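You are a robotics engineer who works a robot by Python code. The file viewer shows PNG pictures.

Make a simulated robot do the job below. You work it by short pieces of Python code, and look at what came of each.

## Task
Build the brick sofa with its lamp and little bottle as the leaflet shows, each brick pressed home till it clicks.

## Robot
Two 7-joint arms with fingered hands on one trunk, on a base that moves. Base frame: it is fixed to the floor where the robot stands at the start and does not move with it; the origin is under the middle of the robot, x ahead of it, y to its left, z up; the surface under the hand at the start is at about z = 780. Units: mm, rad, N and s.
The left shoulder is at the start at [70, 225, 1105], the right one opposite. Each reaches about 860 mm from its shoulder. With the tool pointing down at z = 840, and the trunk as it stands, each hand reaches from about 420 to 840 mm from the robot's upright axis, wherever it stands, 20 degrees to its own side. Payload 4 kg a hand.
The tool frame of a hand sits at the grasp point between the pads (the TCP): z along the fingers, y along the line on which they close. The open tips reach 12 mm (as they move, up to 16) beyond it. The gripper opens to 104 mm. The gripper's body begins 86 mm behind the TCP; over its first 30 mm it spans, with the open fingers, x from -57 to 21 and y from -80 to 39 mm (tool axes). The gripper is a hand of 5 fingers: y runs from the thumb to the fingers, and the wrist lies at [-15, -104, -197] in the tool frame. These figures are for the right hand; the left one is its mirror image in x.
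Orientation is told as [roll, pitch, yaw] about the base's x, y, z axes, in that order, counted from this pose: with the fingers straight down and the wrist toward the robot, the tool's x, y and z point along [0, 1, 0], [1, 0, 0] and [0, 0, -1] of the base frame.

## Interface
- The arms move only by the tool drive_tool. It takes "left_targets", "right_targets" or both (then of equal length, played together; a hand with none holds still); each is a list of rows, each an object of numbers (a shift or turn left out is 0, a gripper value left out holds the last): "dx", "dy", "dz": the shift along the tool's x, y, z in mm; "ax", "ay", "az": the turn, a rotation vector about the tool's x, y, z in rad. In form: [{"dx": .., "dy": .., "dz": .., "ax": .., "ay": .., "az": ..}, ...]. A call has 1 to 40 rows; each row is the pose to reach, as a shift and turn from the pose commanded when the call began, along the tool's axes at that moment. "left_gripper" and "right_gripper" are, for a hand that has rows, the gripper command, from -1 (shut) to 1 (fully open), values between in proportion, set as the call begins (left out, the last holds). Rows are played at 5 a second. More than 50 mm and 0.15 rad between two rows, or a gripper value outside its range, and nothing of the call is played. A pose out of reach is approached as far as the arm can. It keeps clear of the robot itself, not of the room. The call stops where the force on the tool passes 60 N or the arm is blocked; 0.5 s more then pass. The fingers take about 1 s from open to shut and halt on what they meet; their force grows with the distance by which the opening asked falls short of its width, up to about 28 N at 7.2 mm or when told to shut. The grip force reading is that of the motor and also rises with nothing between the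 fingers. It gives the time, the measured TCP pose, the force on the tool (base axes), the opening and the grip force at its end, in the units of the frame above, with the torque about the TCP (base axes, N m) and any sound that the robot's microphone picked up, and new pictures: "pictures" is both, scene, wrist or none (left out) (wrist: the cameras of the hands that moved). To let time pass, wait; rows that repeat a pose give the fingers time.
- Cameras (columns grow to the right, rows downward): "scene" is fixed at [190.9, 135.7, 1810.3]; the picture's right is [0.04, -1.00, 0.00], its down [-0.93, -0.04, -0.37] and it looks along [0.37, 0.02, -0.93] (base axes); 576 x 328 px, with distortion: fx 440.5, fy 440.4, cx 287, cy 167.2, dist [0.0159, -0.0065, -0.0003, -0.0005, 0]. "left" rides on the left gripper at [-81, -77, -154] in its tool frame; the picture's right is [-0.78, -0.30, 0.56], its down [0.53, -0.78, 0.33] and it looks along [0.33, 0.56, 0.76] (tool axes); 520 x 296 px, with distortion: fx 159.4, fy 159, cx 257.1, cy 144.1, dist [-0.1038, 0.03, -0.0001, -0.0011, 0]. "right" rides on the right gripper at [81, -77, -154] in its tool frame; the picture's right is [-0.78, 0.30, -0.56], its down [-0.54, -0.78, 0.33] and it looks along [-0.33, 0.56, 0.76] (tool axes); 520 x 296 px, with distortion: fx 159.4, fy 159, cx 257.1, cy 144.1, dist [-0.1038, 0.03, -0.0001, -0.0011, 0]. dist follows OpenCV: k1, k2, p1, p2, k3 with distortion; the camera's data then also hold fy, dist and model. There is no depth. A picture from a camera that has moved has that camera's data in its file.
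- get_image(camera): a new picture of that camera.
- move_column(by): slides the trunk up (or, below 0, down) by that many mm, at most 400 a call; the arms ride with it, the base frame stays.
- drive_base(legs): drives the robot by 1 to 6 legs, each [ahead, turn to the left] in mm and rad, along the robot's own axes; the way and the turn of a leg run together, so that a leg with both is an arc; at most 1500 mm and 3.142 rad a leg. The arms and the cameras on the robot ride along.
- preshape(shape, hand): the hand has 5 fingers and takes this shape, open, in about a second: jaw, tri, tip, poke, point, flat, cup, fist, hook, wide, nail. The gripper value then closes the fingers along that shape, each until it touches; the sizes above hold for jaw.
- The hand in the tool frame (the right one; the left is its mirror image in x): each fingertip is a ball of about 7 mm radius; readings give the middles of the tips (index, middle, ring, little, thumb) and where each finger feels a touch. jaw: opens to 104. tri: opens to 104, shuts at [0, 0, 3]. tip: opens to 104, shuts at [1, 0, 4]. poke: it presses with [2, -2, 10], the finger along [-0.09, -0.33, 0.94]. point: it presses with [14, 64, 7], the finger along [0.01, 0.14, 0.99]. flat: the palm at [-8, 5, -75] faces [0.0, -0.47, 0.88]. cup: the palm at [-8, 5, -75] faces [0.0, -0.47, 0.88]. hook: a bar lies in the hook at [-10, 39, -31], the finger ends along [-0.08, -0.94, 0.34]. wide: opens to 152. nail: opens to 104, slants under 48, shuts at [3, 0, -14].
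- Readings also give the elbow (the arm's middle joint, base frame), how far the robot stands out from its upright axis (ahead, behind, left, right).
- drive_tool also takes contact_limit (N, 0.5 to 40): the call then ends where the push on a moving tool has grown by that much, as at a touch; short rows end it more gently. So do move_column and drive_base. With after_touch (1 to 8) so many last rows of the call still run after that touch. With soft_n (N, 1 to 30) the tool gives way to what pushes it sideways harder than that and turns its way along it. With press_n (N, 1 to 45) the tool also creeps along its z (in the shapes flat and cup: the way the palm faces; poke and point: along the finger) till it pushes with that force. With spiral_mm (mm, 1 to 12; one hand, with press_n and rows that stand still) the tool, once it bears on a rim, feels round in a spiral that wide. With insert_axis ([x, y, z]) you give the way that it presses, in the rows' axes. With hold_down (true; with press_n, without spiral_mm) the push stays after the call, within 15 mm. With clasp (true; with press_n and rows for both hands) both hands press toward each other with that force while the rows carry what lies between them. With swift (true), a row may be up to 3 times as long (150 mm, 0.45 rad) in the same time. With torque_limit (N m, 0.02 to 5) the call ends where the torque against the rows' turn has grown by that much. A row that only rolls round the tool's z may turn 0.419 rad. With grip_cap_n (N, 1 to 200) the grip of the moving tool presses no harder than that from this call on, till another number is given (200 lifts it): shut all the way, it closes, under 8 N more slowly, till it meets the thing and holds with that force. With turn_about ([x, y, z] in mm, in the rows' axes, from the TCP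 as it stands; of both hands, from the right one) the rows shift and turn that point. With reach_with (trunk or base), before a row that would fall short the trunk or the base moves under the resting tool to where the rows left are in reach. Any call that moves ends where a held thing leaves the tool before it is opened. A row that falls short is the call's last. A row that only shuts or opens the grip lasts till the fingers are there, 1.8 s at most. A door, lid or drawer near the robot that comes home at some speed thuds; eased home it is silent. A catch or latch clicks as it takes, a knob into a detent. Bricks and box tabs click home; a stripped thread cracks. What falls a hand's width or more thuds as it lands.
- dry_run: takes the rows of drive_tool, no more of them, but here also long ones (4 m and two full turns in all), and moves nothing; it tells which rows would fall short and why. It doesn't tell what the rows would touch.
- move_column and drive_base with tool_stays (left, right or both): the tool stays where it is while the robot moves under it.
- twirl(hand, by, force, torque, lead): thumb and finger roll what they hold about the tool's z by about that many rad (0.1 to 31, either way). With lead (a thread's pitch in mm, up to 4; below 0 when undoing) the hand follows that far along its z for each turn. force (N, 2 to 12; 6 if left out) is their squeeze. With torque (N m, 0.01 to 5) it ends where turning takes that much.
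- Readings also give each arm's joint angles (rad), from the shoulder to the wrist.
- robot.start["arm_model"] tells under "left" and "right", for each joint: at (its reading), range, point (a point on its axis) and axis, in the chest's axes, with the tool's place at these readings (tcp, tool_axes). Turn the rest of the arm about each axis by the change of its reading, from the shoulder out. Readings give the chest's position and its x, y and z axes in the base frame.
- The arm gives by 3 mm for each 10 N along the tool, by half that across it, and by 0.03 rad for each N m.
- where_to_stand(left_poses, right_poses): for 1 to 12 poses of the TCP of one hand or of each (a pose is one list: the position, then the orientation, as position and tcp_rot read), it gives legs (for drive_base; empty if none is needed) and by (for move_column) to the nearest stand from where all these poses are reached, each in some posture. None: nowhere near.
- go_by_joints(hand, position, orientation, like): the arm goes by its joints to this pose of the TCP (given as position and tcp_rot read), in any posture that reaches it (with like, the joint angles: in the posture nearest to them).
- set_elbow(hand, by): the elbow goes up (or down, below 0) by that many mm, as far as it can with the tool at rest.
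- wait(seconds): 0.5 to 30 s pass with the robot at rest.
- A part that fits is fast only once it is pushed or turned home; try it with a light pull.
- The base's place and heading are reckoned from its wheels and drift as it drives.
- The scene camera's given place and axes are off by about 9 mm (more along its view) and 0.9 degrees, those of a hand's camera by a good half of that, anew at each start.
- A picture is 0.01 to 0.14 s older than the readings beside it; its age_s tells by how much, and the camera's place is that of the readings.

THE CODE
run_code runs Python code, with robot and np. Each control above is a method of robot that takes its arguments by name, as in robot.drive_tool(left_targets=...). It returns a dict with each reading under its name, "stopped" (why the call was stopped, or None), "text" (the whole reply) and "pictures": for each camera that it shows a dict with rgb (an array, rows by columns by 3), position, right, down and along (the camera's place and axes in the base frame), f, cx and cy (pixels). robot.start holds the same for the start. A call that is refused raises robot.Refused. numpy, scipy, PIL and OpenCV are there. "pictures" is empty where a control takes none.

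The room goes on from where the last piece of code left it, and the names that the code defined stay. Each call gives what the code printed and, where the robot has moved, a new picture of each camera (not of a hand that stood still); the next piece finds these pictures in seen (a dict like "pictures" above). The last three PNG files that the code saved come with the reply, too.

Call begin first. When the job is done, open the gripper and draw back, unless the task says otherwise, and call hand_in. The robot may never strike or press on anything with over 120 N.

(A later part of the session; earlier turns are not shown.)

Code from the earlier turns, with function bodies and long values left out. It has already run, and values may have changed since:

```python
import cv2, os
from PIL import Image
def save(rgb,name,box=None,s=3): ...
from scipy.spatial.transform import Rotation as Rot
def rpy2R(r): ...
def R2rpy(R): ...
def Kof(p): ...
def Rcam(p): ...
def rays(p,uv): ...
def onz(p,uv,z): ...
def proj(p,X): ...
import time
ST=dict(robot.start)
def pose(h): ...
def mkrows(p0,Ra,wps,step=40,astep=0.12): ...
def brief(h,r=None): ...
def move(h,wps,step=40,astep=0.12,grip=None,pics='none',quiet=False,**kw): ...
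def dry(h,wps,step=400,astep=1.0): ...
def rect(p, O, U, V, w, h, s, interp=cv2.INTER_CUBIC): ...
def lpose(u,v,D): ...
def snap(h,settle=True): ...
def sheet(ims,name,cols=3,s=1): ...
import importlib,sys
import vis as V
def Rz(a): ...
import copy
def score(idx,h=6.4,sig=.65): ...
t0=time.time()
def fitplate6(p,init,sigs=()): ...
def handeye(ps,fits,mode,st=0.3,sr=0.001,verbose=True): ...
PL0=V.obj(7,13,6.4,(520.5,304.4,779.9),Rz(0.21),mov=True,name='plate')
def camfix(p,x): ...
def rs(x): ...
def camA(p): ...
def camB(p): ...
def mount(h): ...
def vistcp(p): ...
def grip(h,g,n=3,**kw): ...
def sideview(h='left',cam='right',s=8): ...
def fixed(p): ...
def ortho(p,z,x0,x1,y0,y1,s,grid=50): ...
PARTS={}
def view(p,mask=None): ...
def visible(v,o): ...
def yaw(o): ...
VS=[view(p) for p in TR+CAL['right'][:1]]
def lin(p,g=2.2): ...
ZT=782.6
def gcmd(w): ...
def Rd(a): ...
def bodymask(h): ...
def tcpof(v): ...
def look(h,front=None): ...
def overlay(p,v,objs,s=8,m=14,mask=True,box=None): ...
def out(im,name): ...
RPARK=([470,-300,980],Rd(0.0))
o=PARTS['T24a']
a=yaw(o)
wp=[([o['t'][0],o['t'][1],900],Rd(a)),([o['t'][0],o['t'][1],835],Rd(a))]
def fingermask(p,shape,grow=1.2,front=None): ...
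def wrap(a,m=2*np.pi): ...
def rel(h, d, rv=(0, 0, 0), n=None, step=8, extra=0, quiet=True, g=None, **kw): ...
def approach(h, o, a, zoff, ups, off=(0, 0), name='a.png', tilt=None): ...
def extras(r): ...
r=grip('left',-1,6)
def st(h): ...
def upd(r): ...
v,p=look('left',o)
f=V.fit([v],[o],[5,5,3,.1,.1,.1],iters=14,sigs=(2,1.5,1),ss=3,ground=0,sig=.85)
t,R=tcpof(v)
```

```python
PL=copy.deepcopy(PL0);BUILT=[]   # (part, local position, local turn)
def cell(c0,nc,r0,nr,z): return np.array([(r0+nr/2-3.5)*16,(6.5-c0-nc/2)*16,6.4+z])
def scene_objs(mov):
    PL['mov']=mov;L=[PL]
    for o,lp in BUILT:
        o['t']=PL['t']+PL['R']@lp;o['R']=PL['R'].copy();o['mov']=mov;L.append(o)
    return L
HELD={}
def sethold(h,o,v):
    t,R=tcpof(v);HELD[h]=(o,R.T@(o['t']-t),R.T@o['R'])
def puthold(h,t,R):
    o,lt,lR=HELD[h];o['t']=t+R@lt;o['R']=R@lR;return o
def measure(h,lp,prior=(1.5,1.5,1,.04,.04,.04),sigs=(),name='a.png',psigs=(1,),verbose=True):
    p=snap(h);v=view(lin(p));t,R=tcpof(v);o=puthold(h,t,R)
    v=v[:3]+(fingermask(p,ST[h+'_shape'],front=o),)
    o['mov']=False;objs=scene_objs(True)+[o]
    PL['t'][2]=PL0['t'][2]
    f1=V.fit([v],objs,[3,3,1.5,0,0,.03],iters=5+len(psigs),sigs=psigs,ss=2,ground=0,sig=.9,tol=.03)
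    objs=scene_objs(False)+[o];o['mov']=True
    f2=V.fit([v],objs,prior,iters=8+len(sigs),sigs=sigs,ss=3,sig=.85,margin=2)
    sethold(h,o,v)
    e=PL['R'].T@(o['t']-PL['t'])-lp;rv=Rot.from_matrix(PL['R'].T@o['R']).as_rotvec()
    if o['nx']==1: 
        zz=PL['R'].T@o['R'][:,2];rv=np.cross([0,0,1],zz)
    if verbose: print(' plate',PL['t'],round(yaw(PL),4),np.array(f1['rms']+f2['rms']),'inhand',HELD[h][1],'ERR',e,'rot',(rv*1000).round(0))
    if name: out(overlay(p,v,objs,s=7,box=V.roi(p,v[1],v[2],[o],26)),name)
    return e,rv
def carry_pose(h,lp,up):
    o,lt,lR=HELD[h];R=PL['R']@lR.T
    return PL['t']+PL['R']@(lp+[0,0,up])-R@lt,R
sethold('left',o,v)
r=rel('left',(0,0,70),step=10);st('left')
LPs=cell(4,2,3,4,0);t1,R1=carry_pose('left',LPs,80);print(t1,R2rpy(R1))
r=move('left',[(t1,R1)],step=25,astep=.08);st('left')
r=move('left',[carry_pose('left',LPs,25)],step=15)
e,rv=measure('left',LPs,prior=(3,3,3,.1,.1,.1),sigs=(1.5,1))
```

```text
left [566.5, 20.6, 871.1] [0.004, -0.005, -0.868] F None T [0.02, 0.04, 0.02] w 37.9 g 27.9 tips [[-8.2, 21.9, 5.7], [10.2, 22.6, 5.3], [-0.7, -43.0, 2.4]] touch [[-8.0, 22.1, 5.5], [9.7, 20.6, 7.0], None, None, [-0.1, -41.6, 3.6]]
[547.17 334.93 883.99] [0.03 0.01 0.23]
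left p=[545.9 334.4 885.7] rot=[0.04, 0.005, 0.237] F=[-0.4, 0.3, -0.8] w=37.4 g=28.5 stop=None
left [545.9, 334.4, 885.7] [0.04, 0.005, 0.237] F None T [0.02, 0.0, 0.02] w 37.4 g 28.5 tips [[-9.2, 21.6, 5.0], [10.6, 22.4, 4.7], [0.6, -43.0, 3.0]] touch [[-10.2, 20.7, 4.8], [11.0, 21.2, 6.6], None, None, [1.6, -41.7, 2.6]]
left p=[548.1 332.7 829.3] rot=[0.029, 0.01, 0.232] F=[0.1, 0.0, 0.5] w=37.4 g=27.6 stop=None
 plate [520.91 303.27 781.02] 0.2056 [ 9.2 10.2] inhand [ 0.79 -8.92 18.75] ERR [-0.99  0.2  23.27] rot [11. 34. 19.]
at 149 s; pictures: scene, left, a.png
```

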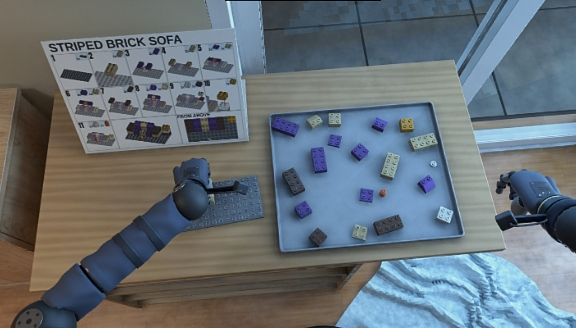

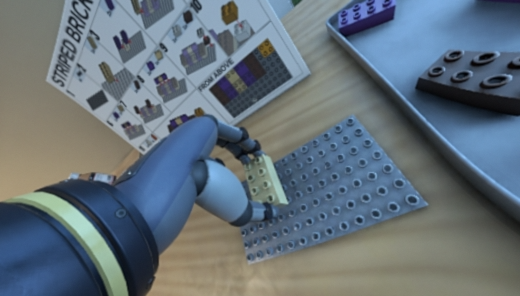

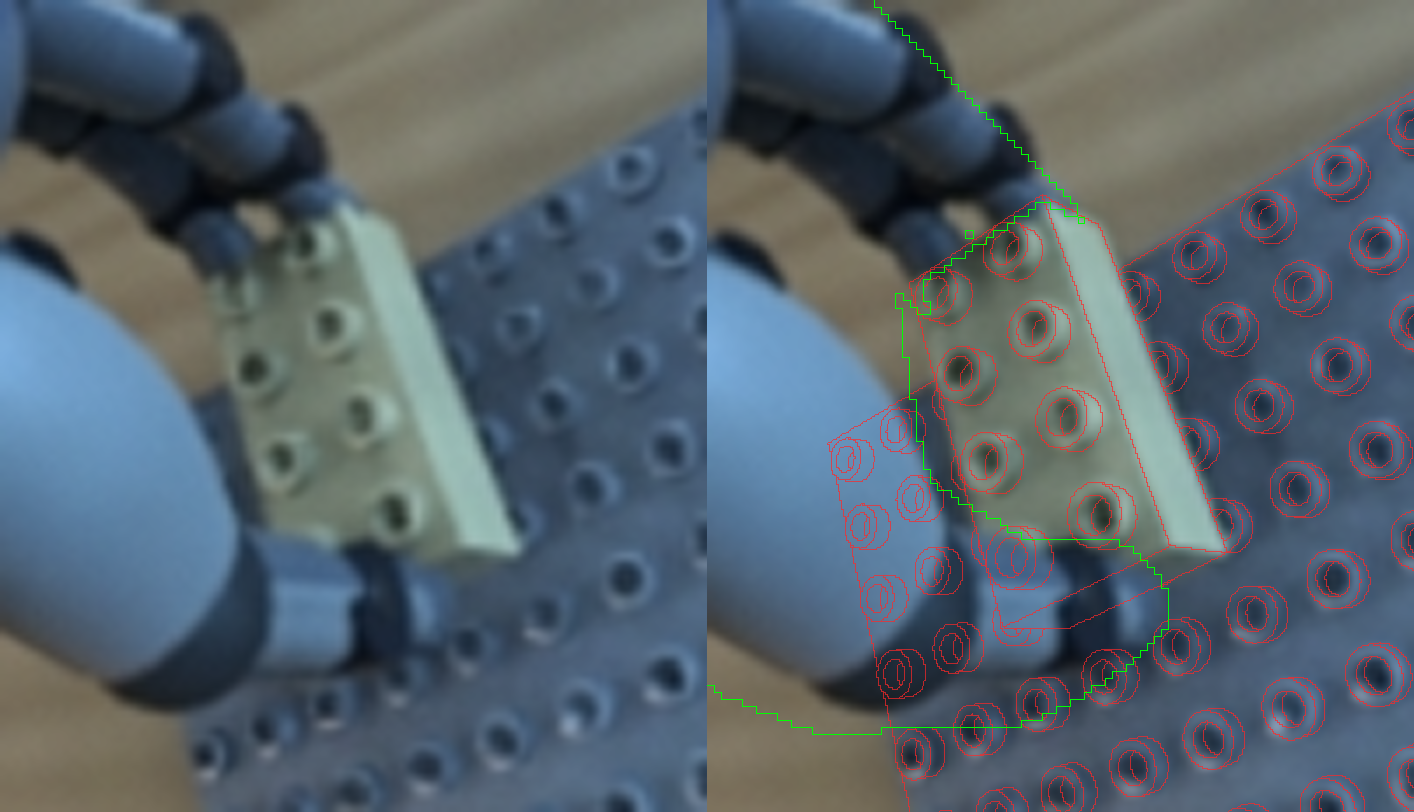

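```python
def correct(h,e,rv,up,kt=1.0,**kw):
    o,lt,lR=HELD[h];R=pose(h)[1]
    d=PL['R']@(np.array([0,0,up])-e);w=-PL['R']@(rv*[kt,kt,1])
    d=d-np.cross(w,R@lt)
    return rel(h,d,w,step=5,**kw)
correct('left',e,rv,14);e,rv=measure('left',LPs)
correct('left',e,rv,8,contact_limit=4);e,rv=measure('left',LPs);st('left')
```

```text
plate [520.77 303.8  779.59] 0.2063 [11.  10.8] inhand [ 0.19 -8.64 19.13] ERR [ 0.4   0.26 13.76] rot [ -5.  -6. -12.]
 plate [521.11 304.75 779.29] 0.2068 [10.6 10.2] inhand [ 0.33 -8.58 19.2 ] ERR [ 1.54 -0.44  7.67] rot [ 5. -7. -2.]
left [549.6, 334.3, 812.8] [0.023, -0.022, 0.218] F [0.18, -0.1, -0.13] T [0.01, 0.0, 0.0] w 37.3 g 28.5 tips [[-10.4, 21.7, 4.7], [9.4, 21.9, 4.3], [0.0, -43.6, 3.7]] touch [[-11.4, 20.4, 5.3], [10.8, 21.3, 6.7], None, None, [0.2, -42.3, 3.1]]
at 152 s; pictures: scene, left, a.png
```

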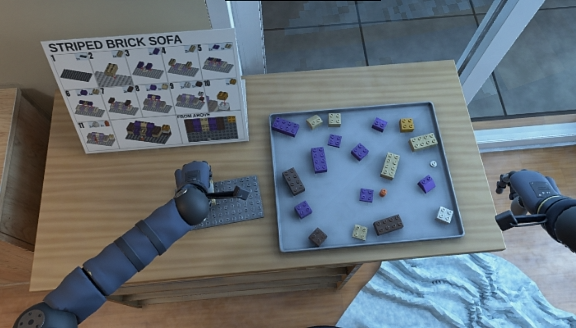

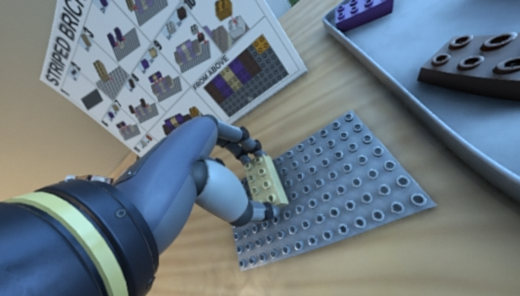

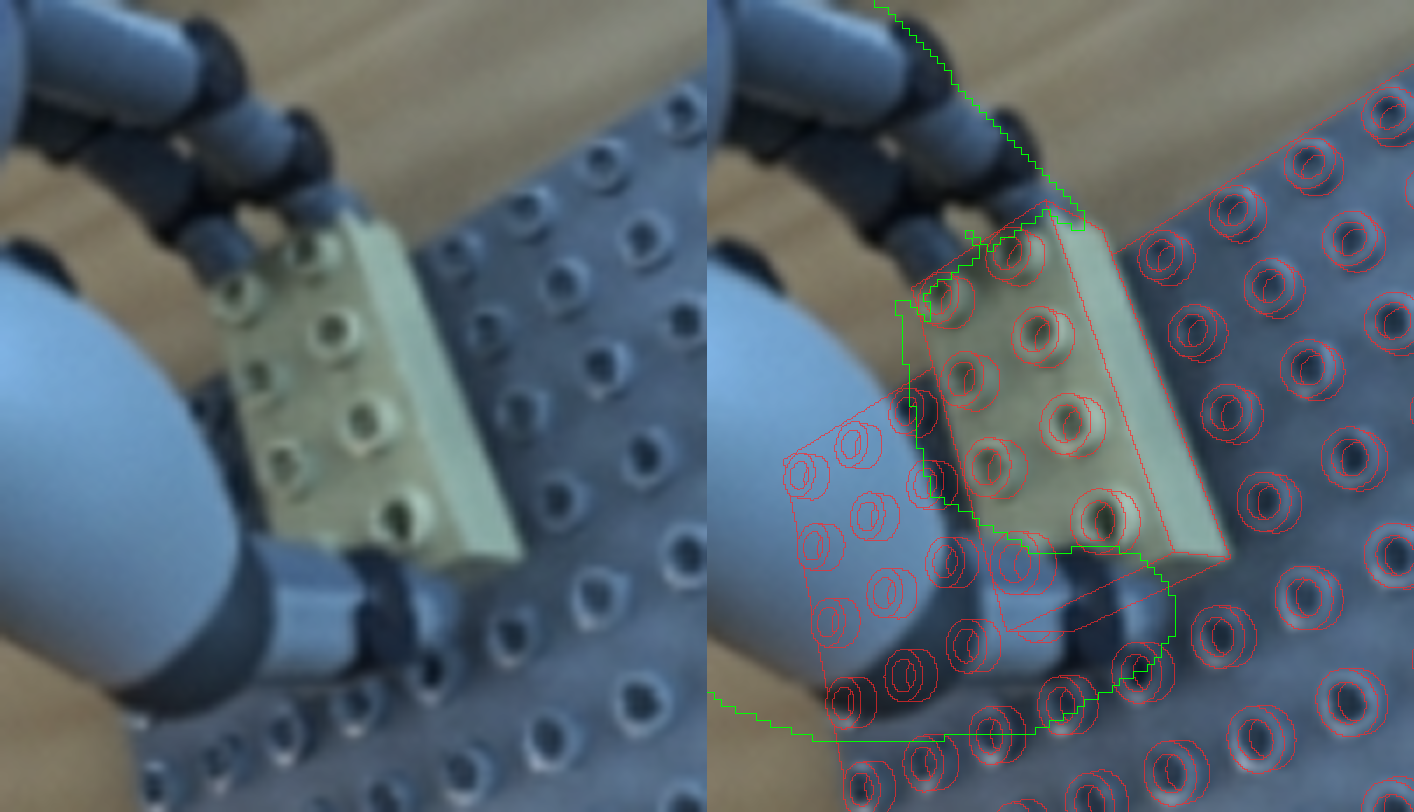

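```python
def dz(rv,th=.006): return np.sign(rv)*np.maximum(np.abs(rv)-th,0)
correct('left',e,dz(rv),5.5,contact_limit=4);e,rv=measure('left',LPs);st('left')
r=correct('left',e,dz(rv),3,contact_limit=3);print(extras(r));e,rv=measure('left',LPs);st('left')
```

```text
plate [520.2  302.81 779.85] 0.2064 [10.1  9.7] inhand [ 0.28 -8.64 19.14] ERR [-0.05  0.52  5.64] rot [ 9.  2. -1.]
left [547.4, 332.8, 811.5] [0.027, -0.014, 0.218] F [-0.3, -0.13, -0.76] T [0.02, -0.02, -0.03] w 37.3 g 28.1 tips [[-10.4, 21.7, 4.7], [9.4, 21.9, 4.3], [0.0, -43.6, 3.7]] touch [[-10.9, 20.7, 5.2], [9.9, 20.9, 7.4], None, None, [0.5, -41.6, 2.8]]
{'stopped': None, 'left_touch': [[-10.9, 20.5, 4.3], [10.8, 21.1, 7.1], None, None, [0.4, -41.4, 2.9]]}
 plate [521.34 304.33 779.53] 0.2061 [11.9 11.2] inhand [-0.6  -9.11 18.74] ERR [-0.72 -0.26  3.63] rot [-10.  15. -10.]
left [548.4, 334.3, 808.6] [0.027, -0.014, 0.218] F [0.13, 0.11, -0.04] T [-0.02, -0.02, -0.02] w 36.5 g 27.8 tips [[-9.7, 22.1, 5.0], [7.9, 23.2, 5.3], [0.0, -43.6, 3.7]] touch [[-9.8, 20.8, 5.1], [6.3, 21.9, 9.5], None, None, [-0.6, -41.7, 3.3]]
at 154 s; pictures: scene, left, a.png
```

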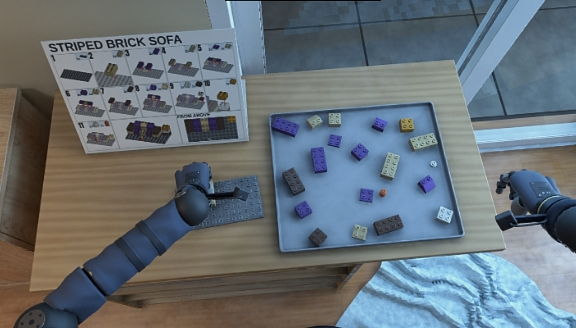

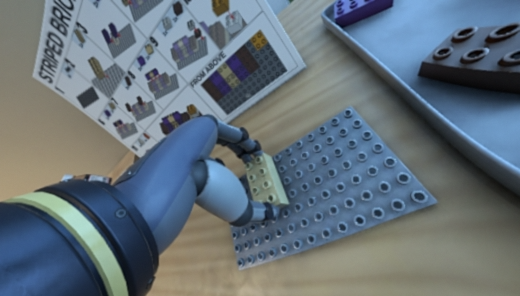

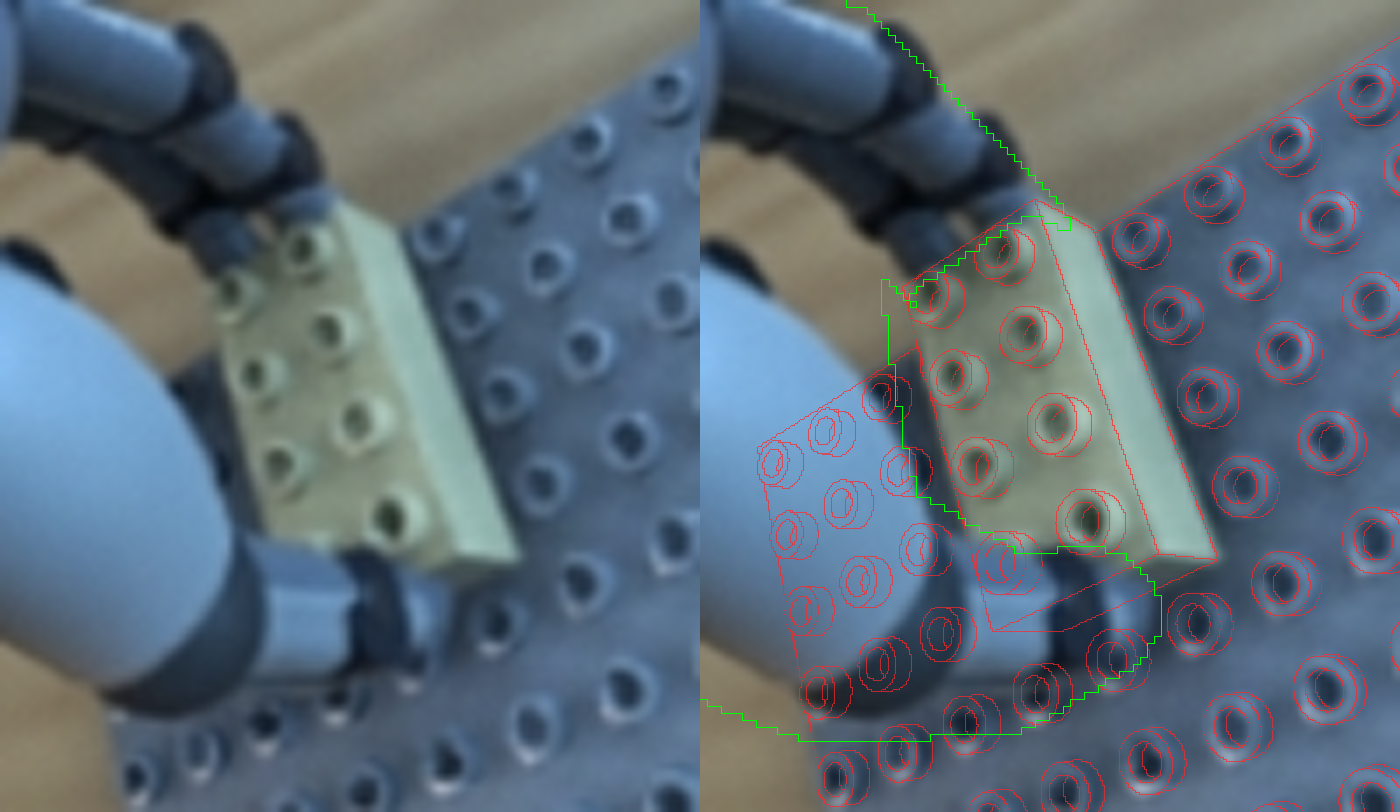

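```python
r=rel('left',PL['R']@[0.4,0.1,-4],n=4,contact_limit=4);print(extras(r));e,rv=measure('left',LPs);st('left')
```

```text
{'stopped': None, 'left_touch': [[-8.9, 21.1, 4.4], [6.6, 20.9, 8.4], None, None, [-1.3, -42.9, 3.9]]}
 plate [520.71 304.02 779.32] 0.2082 [12.1 11.3] inhand [-0.36 -9.26 18.95] ERR [-0.69 -0.72  3.22] rot [-9. 13. 15.]
left [547.9, 333.4, 808.3] [0.027, -0.018, 0.219] F [-0.45, -0.42, 3.42] T [0.01, -0.05, -0.04] w 36.9 g 27.7 tips [[-9.4, 21.9, 5.5], [9.2, 22.5, 6.4], [-0.4, -44.5, 2.5]] touch [[-9.3, 20.3, 4.8], [5.6, 21.7, 8.7], None, None, [-0.9, -43.0, 3.1]]
at 155 s; pictures: scene, a.png
```

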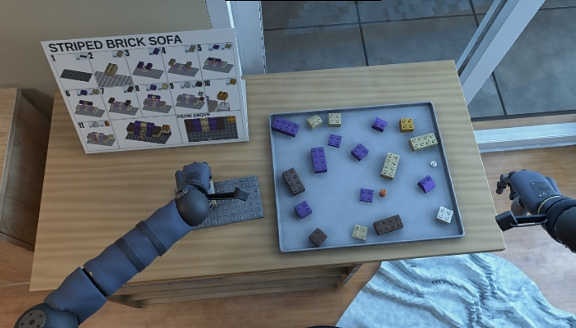

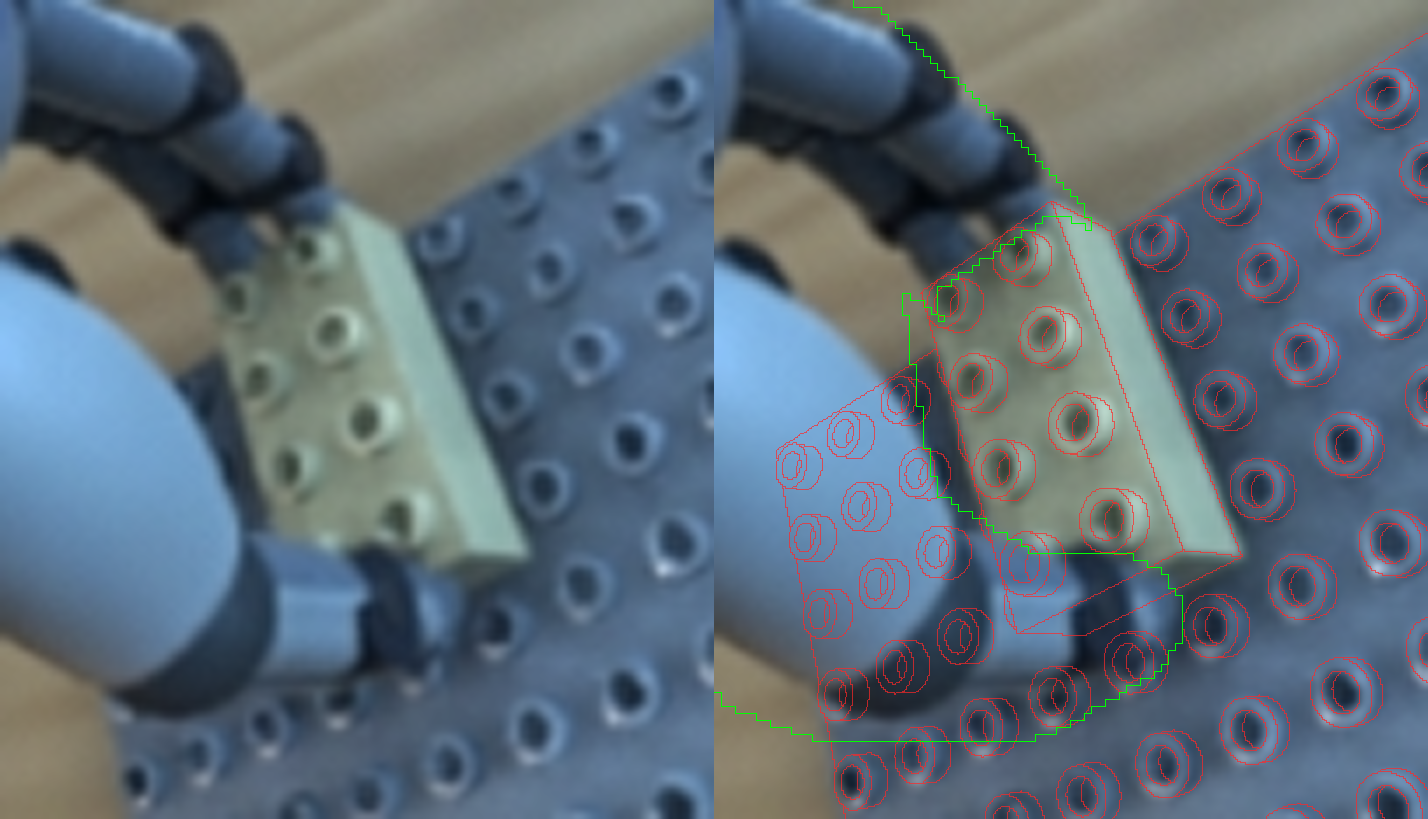

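```python
def press(h,F,sp=None,n=5,**kw):
    R=pose(h)[1];a={h+'_targets':[dict(dx=0)]*n,'press_n':F}
    if sp: a['spiral_mm']=sp;a['insert_axis']=[float(x) for x in R.T@[0,0,-1]]
    r=upd(robot.drive_tool(**a,**kw));print(extras(r));st(h);return r
r=press('left',25,2);print(r['text'][:600])
e,rv=measure('left',LPs,prior=(2,2,2,.06,.06,.06));st('left')
```

```text
{'stopped': None, 'left_mean force': [-0.24, -0.02, 6.09], 'left_touch': [[-10.6, 20.5, 5.0], [7.5, 20.9, 7.4], None, None, [-0.1, -42.6, 3.6]], 'right_mean force': [-0.01, 0.03, 0.01], 'the left tool went since the first touch': [1.6, 0.3, -4.6]}
left [550.1, 335.2, 803.7] [0.042, 0.07, 0.28] F [-0.24, -0.02, 6.09] T [0.0, -0.15, 0.01] w 36.4 g 27.9 tips [[-9.9, 20.9, 5.2], [9.2, 22.5, 6.4], [-0.3, -43.4, 2.8]] touch [[-10.6, 20.5, 5.0], [7.5, 20.9, 7.4], None, None, [-0.1, -42.6, 3.6]]
clock: 172.1
left_position: [550.1, 335.2, 803.7]
left_tcp_rot: [0.042, 0.07, 0.28]
left_contact_force: [-1.8, -1.1, 5.8]
left_mean force: [-0.24, -0.02, 6.09]
left_torque: [0.0, -0.15, 0.01]
left_width: 36.4
left_grip_force: 27.9
left_shape: tri
left_fingertips: [[-9.9, 20.9, 5.2], [9.2, 22.5, 6.4], [25.2, -3.7, -65.0], [37.5, -6.2, -69.6], [-0.3, -43.4, 2.8]]
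left_touch: [[-10.6, 20.5, 5.0], [7.5, 20.9, 7.4], -, -, [-0.1, -42.6, 3.6]]
left_joint angles: [1.084, 1.091, -1.333, 1.841, 0.761, -1.197, 1.145]
left_elbow: [220.9, 506.7, 1053.8]
right_position: [472.7, -298.5, 976.7]
right_tcp_rot:
 plate [521.28 304.74 780.43] 0.2446 [13.5 10.5] inhand [-0.9  -9.7  16.57] ERR [-0.13 -2.01  1.11] rot [-3. 66.  8.]
left [550.0, 335.2, 803.7] [0.042, 0.07, 0.28] F [-0.42, -0.97, 4.98] T [0.01, -0.13, 0.04] w 36.4 g 27.9 tips [[-9.9, 20.9, 5.2], [9.2, 22.5, 6.4], [-0.3, -43.4, 2.8]] touch [[-8.8, 19.8, 4.6], [7.1, 20.5, 8.1], None, None, [0.0, -43.6, 3.2]]
at 173 s; pictures: scene, left, a.png
```

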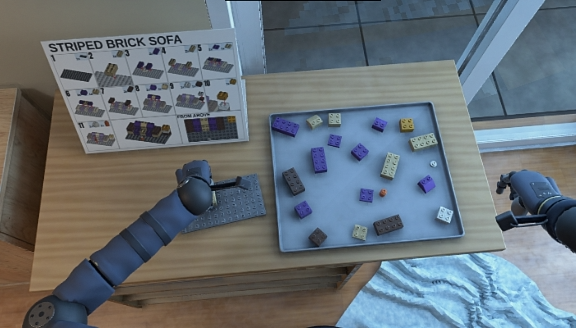

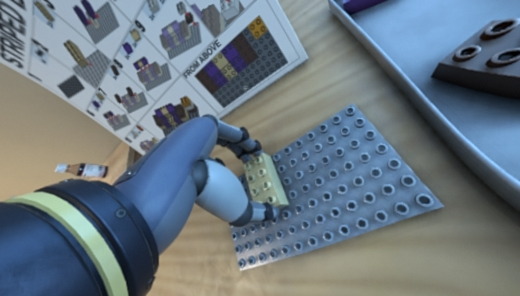

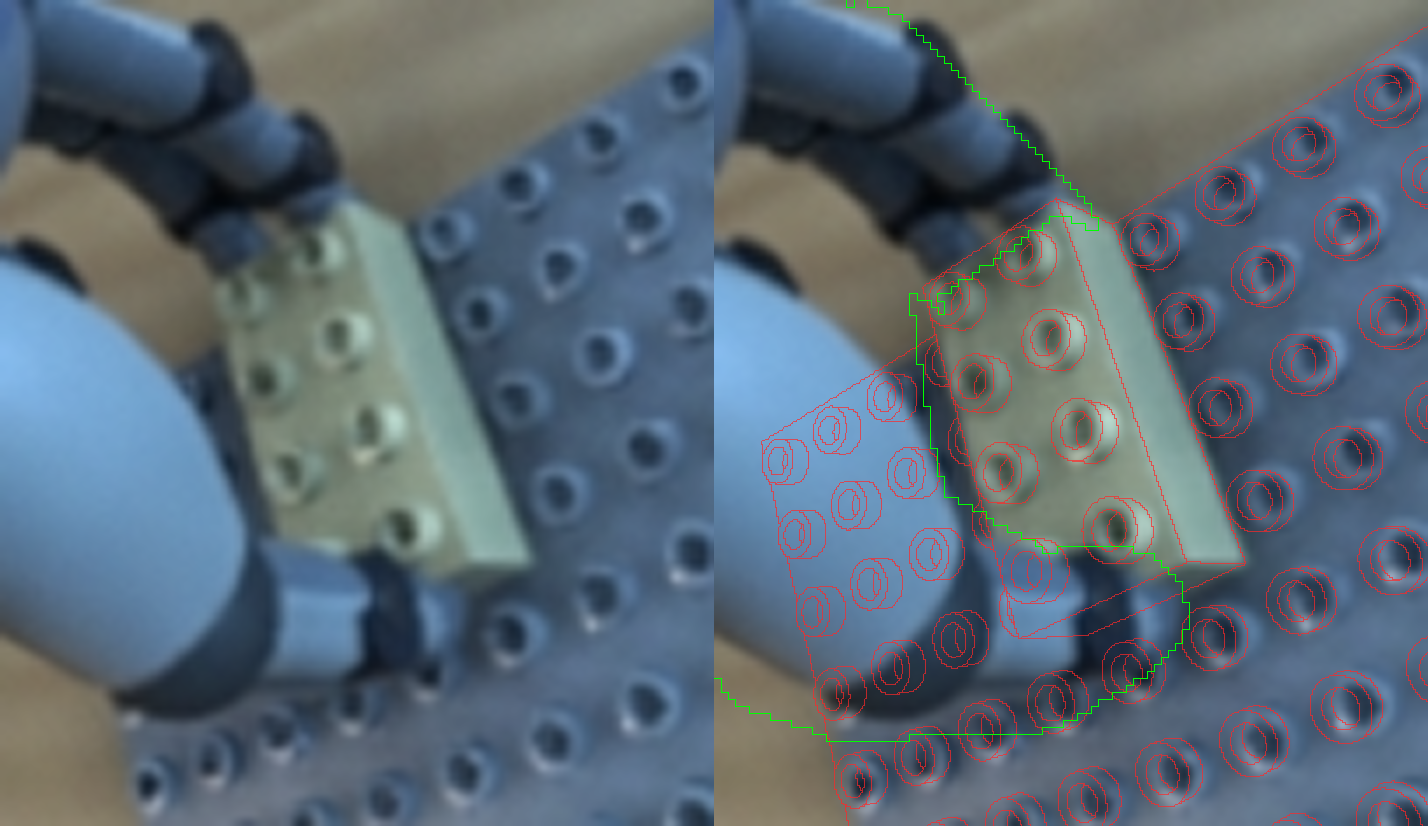

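```python
print(r['text'][600:])
```

```text
[0.004, 0.0, 0.0]
right_contact_force: [-0.2, -0.3, -0.5]
right_mean force: [-0.01, 0.03, 0.01]
right_torque: [0.0, 0.0, -0.01]
right_width: 39.5
right_grip_force: 0.1
right_shape: tip
right_fingertips: [[0.3, 27.2, 4.1], [-8.9, -3.9, -46.3], [-24.8, -7.5, -54.8], [-35.2, -7.6, -60.4], [0.4, -28.6, 3.3]]
right_joint angles: [1.658, 1.349, -1.499, 2.239, -1.969, 1.279, -2.196]
right_elbow: [160.9, -543.3, 1141.1]
left joints allow a turn about the tool's z of: [3.491, -2.269]
the left tool went since the first touch: [1.6, 0.3, -4.6]
trunk travel left (down, up): [-625.0, 315.0]
robot x, y, heading: [-3.7, 0.3, -0.002]
stands out: [608.0, 270.0, 581.0, 611.0]
chest position: [0.3, 0.2, 1129.7]
chest axes: [[1.0, 0.0, 0.0005], [0.0, 1.0, 0.0003], [-0.0005, -0.0003, 1.0]]
at 173 s; pictures: none, as the robot has not moved
```

```python
correct('left',e*[0,0,1],np.array([0,.066,0]),e[2]+0.5);st('left')
e,rv=measure('left',LPs,prior=(2,2,2,.06,.06,.06),name=None)
def sounds(r): return {k:v for k,v in extras(r).items() if not k.endswith(('touch','mean force')) and v is not None}
for i in range(4):
    r=rel('left',(0,0,-2),n=1,extra=2);print(ST['left_position'],ST['left_tcp_rot'],ST['left_contact_force'],ST['left_torque'],sounds(r))
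    if ST['left_contact_force'][2]>16: break
e,rv=measure('left',LPs,prior=(2,2,2,.06,.06,.06));st('left')
```

```text
left [549.1, 333.3, 802.6] [0.041, 0.015, 0.279] F None T [-0.11, 0.35, 0.05] w 36.0 g 27.9 tips [[-9.9, 20.9, 5.2], [9.2, 22.5, 6.4], [-0.3, -43.4, 2.8]] touch [[-10.2, 20.9, 5.1], [7.8, 20.5, 6.9], None, None, [0.1, -42.7, 3.1]]
 plate [521.76 303.55 778.93] 0.2396 [13.3 10.1] inhand [-0.7 -9.2 17. ] ERR [-0.01 -2.09  0.3 ] rot [-2. 18.  2.]
[549.1, 333.3, 802.5] [0.041, 0.015, 0.281] [0.1, -1.2, 8.2] [-0.13, 0.3, 0.05] {}
[549.2, 333.3, 802.4] [0.041, 0.013, 0.281] [0.0, 0.2, 11.3] [-0.07, 0.32, 0.08] {}
[549.3, 333.0, 802.1] [0.038, 0.015, 0.285] [-1.0, 1.4, 14.2] [-0.06, 0.29, 0.08] {}
[549.3, 333.3, 803.0] [0.038, 0.012, 0.285] [-2.4, 2.4, 16.4] [-0.09, 0.27, 0.07] {}
 plate [521.86 303.56 779.18] 0.2397 [13.5 10.2] inhand [-0.04 -9.43 16.62] ERR [-0.09 -1.64  0.49] rot [-14.  10.   5.]
left [549.3, 333.3, 803.0] [0.038, 0.012, 0.285] F [-2.34, 1.74, 15.97] T [-0.08, 0.3, 0.06] w 36.6 g 27.9 tips [[-9.9, 20.9, 5.2], [9.2, 22.5, 6.4], [0.7, -45.1, 3.3]] touch [[-8.9, 20.3, 5.3], [8.2, 20.7, 7.7], None, None, [1.9, -43.0, 3.5]]
at 177 s; pictures: scene, left, a.png
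```

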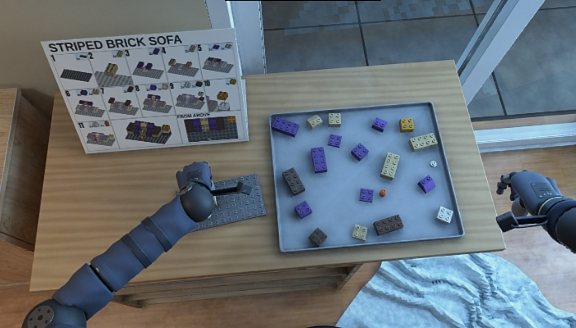

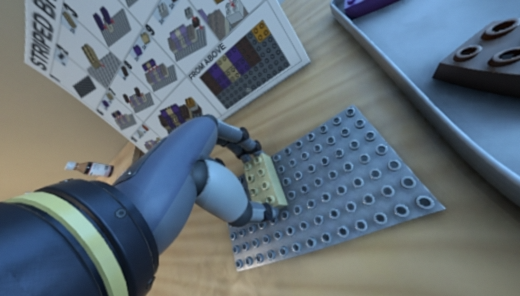

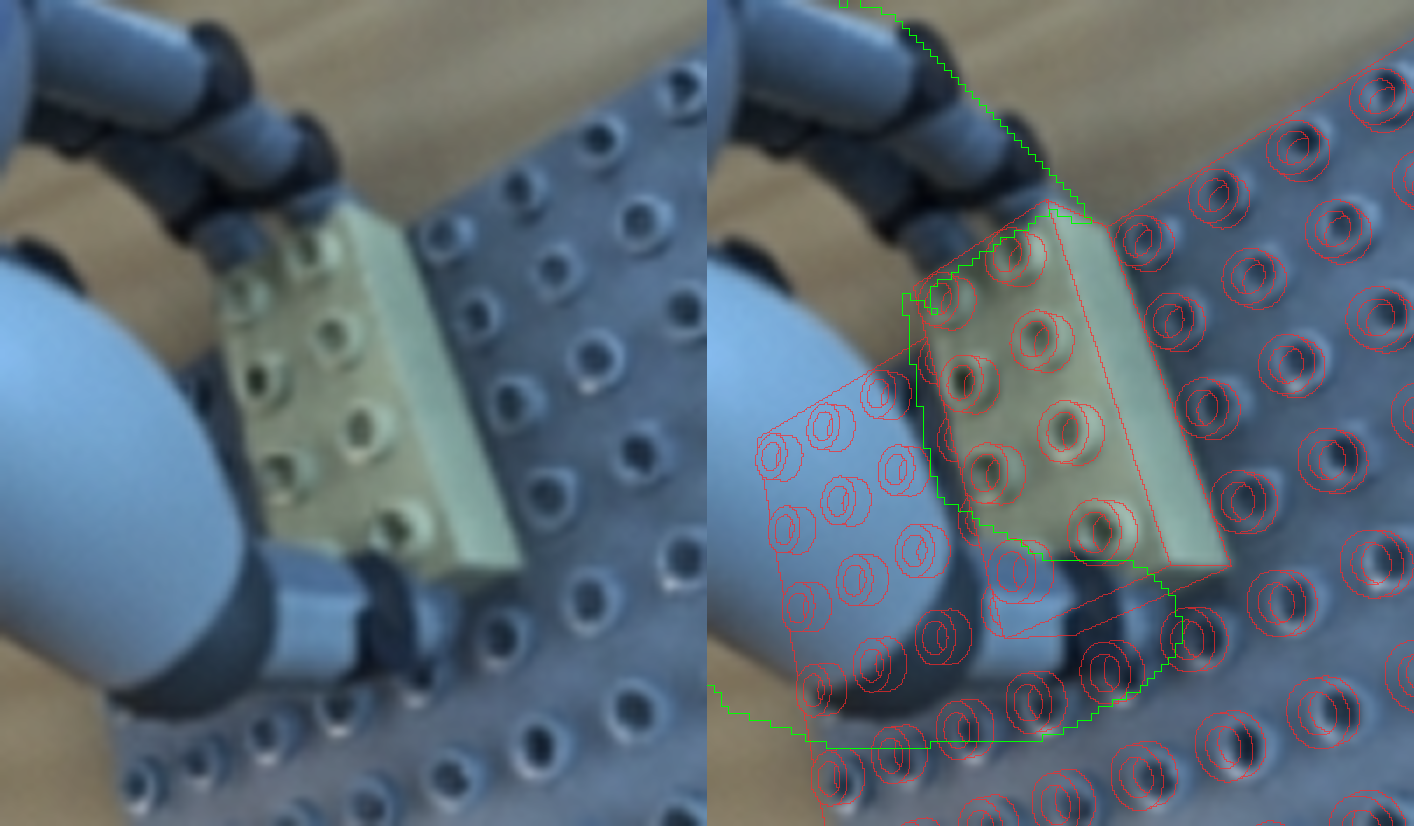

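```python
p=snap('left');v=view(lin(p));t,R=tcpof(v);o=puthold('left',t,R);v=v[:3]+(fingermask(p,'tri',front=o),)
o['mov']=False;objs=scene_objs(True)+[o]
f1=V.fit([v],objs,[5,5,5,.1,.1,.1],iters=14,sigs=(2,1.5,1),ss=2,ground=0,sig=.9,tol=.02)
print(PL['t'],Rot.from_matrix(PL['R']).as_euler('ZYX')*1000,f1['rms'],f1['it'])
print(PL['R'].T@(o['t']-PL['t'])-LPs,Rot.from_matrix(PL['R'].T@o['R']).as_rotvec()*1000)
out(overlay(p,v,objs,s=4,m=4),'a.png')
```

```text
[522.14 301.29 779.4 ] [252.31 -43.24  24.63] [np.float64(13.9)] 14
[ 0.75  0.46 -1.39] [-38.84  53.67  -7.61]
at 178 s; pictures: scene, a.png
```

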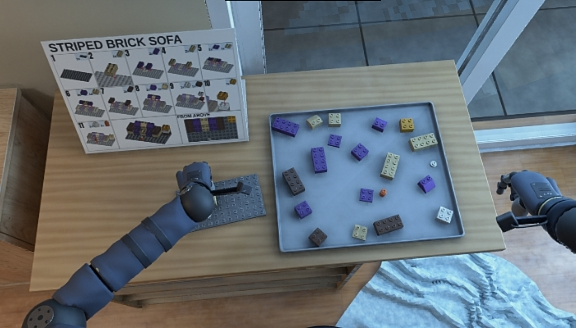

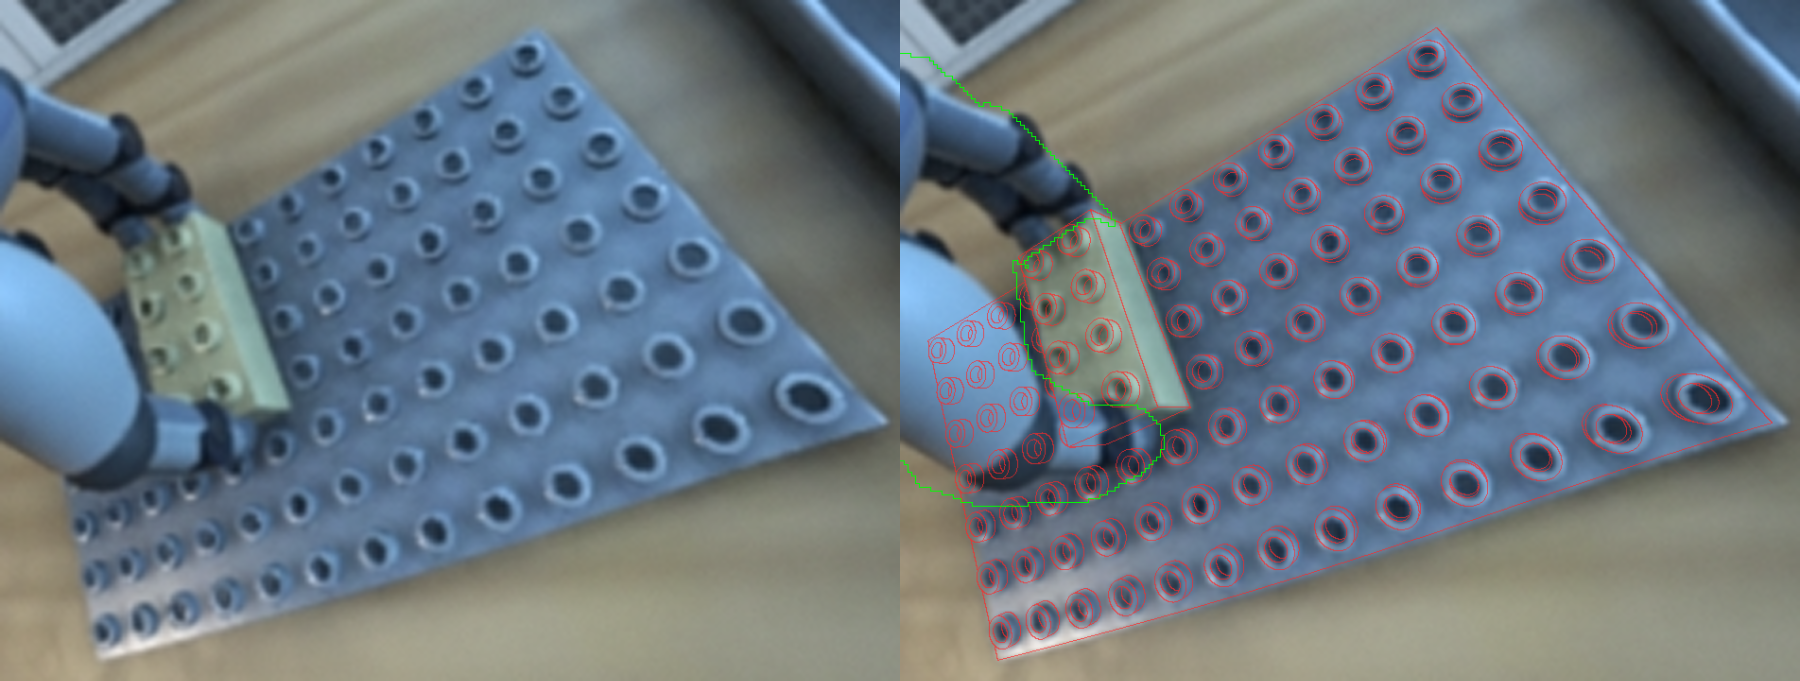

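```python
for y0 in (0.24,0.26,0.28):
    PL['t']=np.array([521.5,303.5,779.6]);PL['R']=Rz(y0);objs=scene_objs(True)+[o]
    for k in range(3):
        f1=V.fit([v],objs,[5,5,5,.1,.1,.1],iters=5,sigs=(1.5,1) if k==0 else (),ss=2,ground=0,sig=.9,tol=.01)
        print(y0,PL['t'],Rot.from_matrix(PL['R']).as_euler('ZYX')*1000,np.array(f1['rms']),f1['it'],f1['last']*[1,1,1,1e3,1e3,1e3])
out(V.vis(v[0],f1['outs'][0],3),'a.png')
```

```text
0.24 [521.64 303.19 779.14] [244.49 -34.68  17.23] [14.2] 5 [-0.03 -0.17 -0.04  2.88 -1.04  1.07]
0.24 [521.35 302.41 779.59] [251.13 -33.63  23.02] [14.1] 5 [-0.02 -0.19  0.15 -0.03  1.59  1.39]
0.24 [521.94 300.64 779.61] [254.88 -12.45   8.3 ] [12.9] 5 [ 0.06 -0.17 -0.01 -8.67  7.34 -0.08]
0.26 [521.75 303.15 779.11] [243.62 -35.99  16.72] [14.2] 5 [-0.04 -0.15 -0.02  2.54 -0.5   0.9 ]
0.26 [521.41 302.37 779.61] [251.02 -34.74  23.22] [14.1] 5 [-0.02 -0.21  0.14  0.09  1.99  1.69]
0.26 [521.93 300.6  779.62] [254.9  -10.76   7.33] [12.9] 5 [ 0.03 -0.15 -0.   -7.74  6.81 -0.11]
0.28 [521.82 303.31 779.04] [242.1  -36.45  13.19] [14.2] 5 [ 0.01 -0.17 -0.02  2.69  0.3   0.49]
0.28 [521.52 302.62 779.41] [248.48 -37.2   21.75] [14.1] 5 [-0.07 -0.17  0.14  0.92  0.85  1.64]
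0.28 [521.96 300.88 779.6 ] [254.76 -23.26  15.55] [13.5] 5 [ 0.23 -0.36 -0.3  -9.55  4.4   0.13]
at 178 s; pictures: a.png
```

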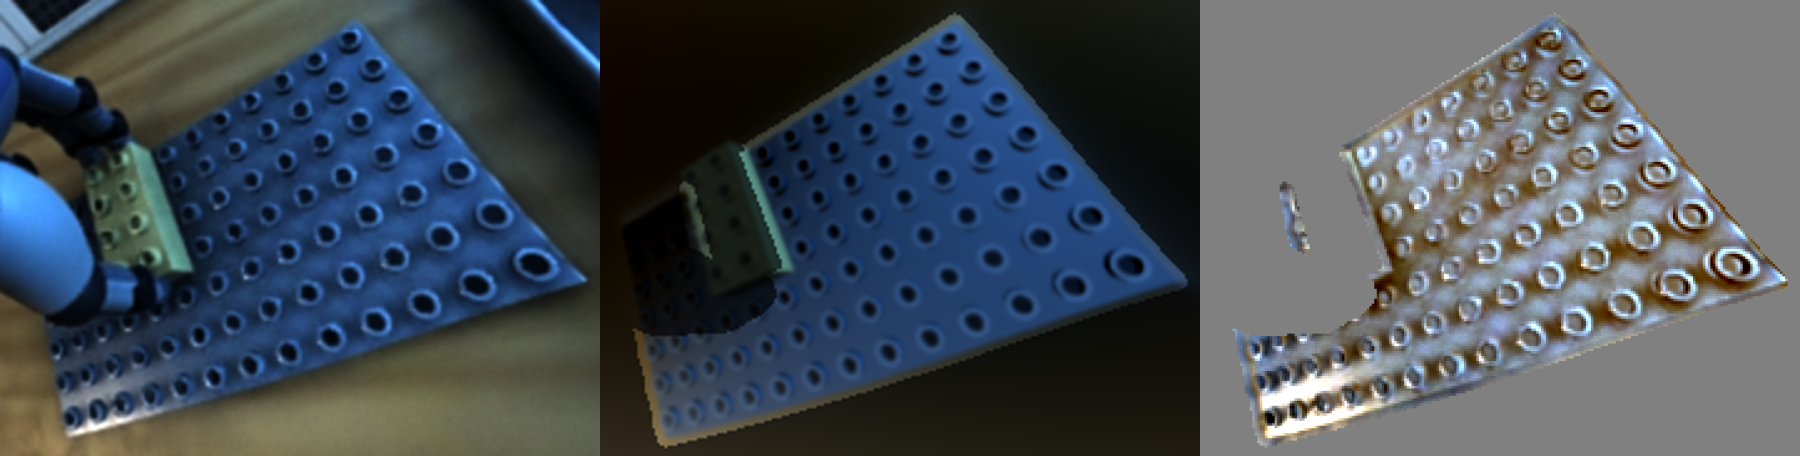

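```python
s=open('vis.py').read()
s=s.replace("""        for l in np.unique(L[mk]):""","""        if o['mov']:
            top=mk&(L==0);qx=(X[:,0]+o['nx']*P/2)%P-P/2;qy=(X[:,1]+o['ny']*P/2)%P-P/2;rr=np.hypot(qx,qy)+1e-6
            ao=(top*np.exp(-np.maximum(rr-G['ro'],0)/2.0)).astype(np.float32);F.append(ao);pen.append(1)
            if o['nx']*o['ny']>20:
                hl=(mk&(L>=8)&(L<=9)).astype(np.float32);tp=(mk&(L==6)).astype(np.float32);F+=[hl*x,hl*y,tp*x,tp*y];pen+=[1]*4
        for l in np.unique(L[mk]):""")
s=s.replace("if l in(7,8,10) and (o['mov'] or l!=8):","if l in(7,10) and (o['mov'] or l==10):")
s=s.replace("jac=True,wprev=None):","jac=True,hp=5.0):")
s=s.replace("""    w=w0.copy()
""","""    w=w0.copy();hh,ww=y1-y0,x1-x0;W0=w0.reshape(hh,ww).astype(np.float32)
    if hp: den=cv2.GaussianBlur(W0,(0,0),hp)+1e-4
    def HP(Z):
        if not hp: return Z
        Z=Z.reshape(hh,ww,-1).astype(np.float32);o=np.empty_like(Z)
        for i in range(0,Z.shape[2],4):
            z=np.ascontiguousarray(Z[...,i:i+4]);o[...,i:i+4]=z-0.9*cv2.GaussianBlur(z*W0[...,None],(0,0),hp).reshape(z.shape)/den[...,None]
        return o.reshape(hh*ww,-1).astype(float)
    A0=A;A=HP(A);img=HP(img)
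""")
s=s.replace("model=(A@C)","model=(A0@C)")
s=s.replace("J=down(dS,sh,ss,sig).astype(float)","J=HP(down(dS,sh,ss,sig).astype(float))")
s=s.replace("k['ss']=2\n","k['ss']=2;k['hp']=kw.get('hp',5.0) and 5+2*sigs[it]\n")
open('vis.py','w').write(s);Gs=dict(V.G);importlib.reload(V);V.G.update(Gs)
t0=time.time()
for y0,yy in ((0.208,304.3),(0.24,303.5),(0.28,300)):
    PL['t']=np.array([521.5,yy,779.6]);PL['R']=Rz(y0);objs=scene_objs(True)+[o]
    for k in range(2):
        f1=V.fit([v],objs,[5,5,5,.1,.1,.1],iters=5,sigs=(2,1.5,1) if k==0 else (),ss=2,ground=0,sig=.9,tol=.01)
        print(y0,PL['t'],Rot.from_matrix(PL['R']).as_euler('ZYX')*1000,np.array(f1['rms']),f1['it'],f1['last']*[1,1,1,1e3,1e3,1e3],round(time.time()-t0))
print(PL['R'].T@(o['t']-PL['t'])-LPs,Rot.from_matrix(PL['R'].T@o['R']).as_rotvec()*1000)
out(V.vis(v[0],f1['outs'][0],3),'a.png')
```

```text
Traceback (most recent call last):
  File "code39", line 25, in <module>
    open('vis.py','w').write(s);Gs=dict(V.G);importlib.reload(V);V.G.update(Gs)
                                             ~~~~~~~~~~~~~~~~^^^
ImportError: module vis not in sys.modules
at 178 s; pictures: none, as the robot has not moved
```

```python
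import types
def loadV():
    global V
    V=types.ModuleType('vis');exec(open('vis.py').read(),V.__dict__);V.G.update(Gs)
loadV();print(V.G)
t0=time.time()
for y0,yy in ((0.208,304.3),(0.24,303.5),(0.28,300)):
    PL['t']=np.array([521.5,yy,779.6]);PL['R']=Rz(y0);objs=scene_objs(True)+[o]
    for k in range(2):
        f1=V.fit([v],objs,[5,5,5,.1,.1,.1],iters=5,sigs=(2,1.5,1) if k==0 else (),ss=2,ground=0,sig=.9,tol=.01)
        print(y0,PL['t'],Rot.from_matrix(PL['R']).as_euler('ZYX')*1000,np.array(f1['rms']),f1['it'],f1['last']*[1,1,1,1e3,1e3,1e3],round(time.time()-t0))
print(PL['R'].T@(o['t']-PL['t'])-LPs,Rot.from_matrix(PL['R'].T@o['R']).as_rotvec()*1000)
out(V.vis(v[0],f1['outs'][0],3),'a.png')
```

```text
{'P': 16.0, 'ro': 4.7, 'ri': 2.9, 'sh': 4.5, 'gap': 0.1, 'hole': 4.2}
0.208 [520.54 304.17 778.15] [252.2  -10.95   9.64] [13.1] 5 [-0.03  0.03 -0.17 -2.38  0.18  1.15] 3
0.208 [520.56 304.1  777.47] [253.46 -15.77   0.83] [13.1] 5 [ 0.01 -0.02 -0.11 -0.4  -1.64  0.03] 6
0.24 [520.65 304.04 777.88] [252.42 -24.84   8.88] [13.1] 5 [-0.06  0.   -0.33 -3.02 -0.48  0.96] 9
0.24 [520.67 303.82 777.17] [253.25 -29.91   6.04] [13.1] 5 [ 0.01 -0.06 -0.07  1.21 -1.8  -0.01] 12
0.28 [521.92 300.34 779.39] [255.17  -4.33  -1.85] [10.6] 5 [ 0.01 -0.02  0.01 -0.46  1.42 -0.22] 15
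0.28 [521.93 300.33 779.39] [255.12  -3.57  -1.62] [10.6] 2 [ 0.   -0.   -0.   -0.06  0.3  -0.03] 16
[1.03 1.12 0.24] [-12.45  14.11 -10.03]
at 178 s; pictures: a.png
```

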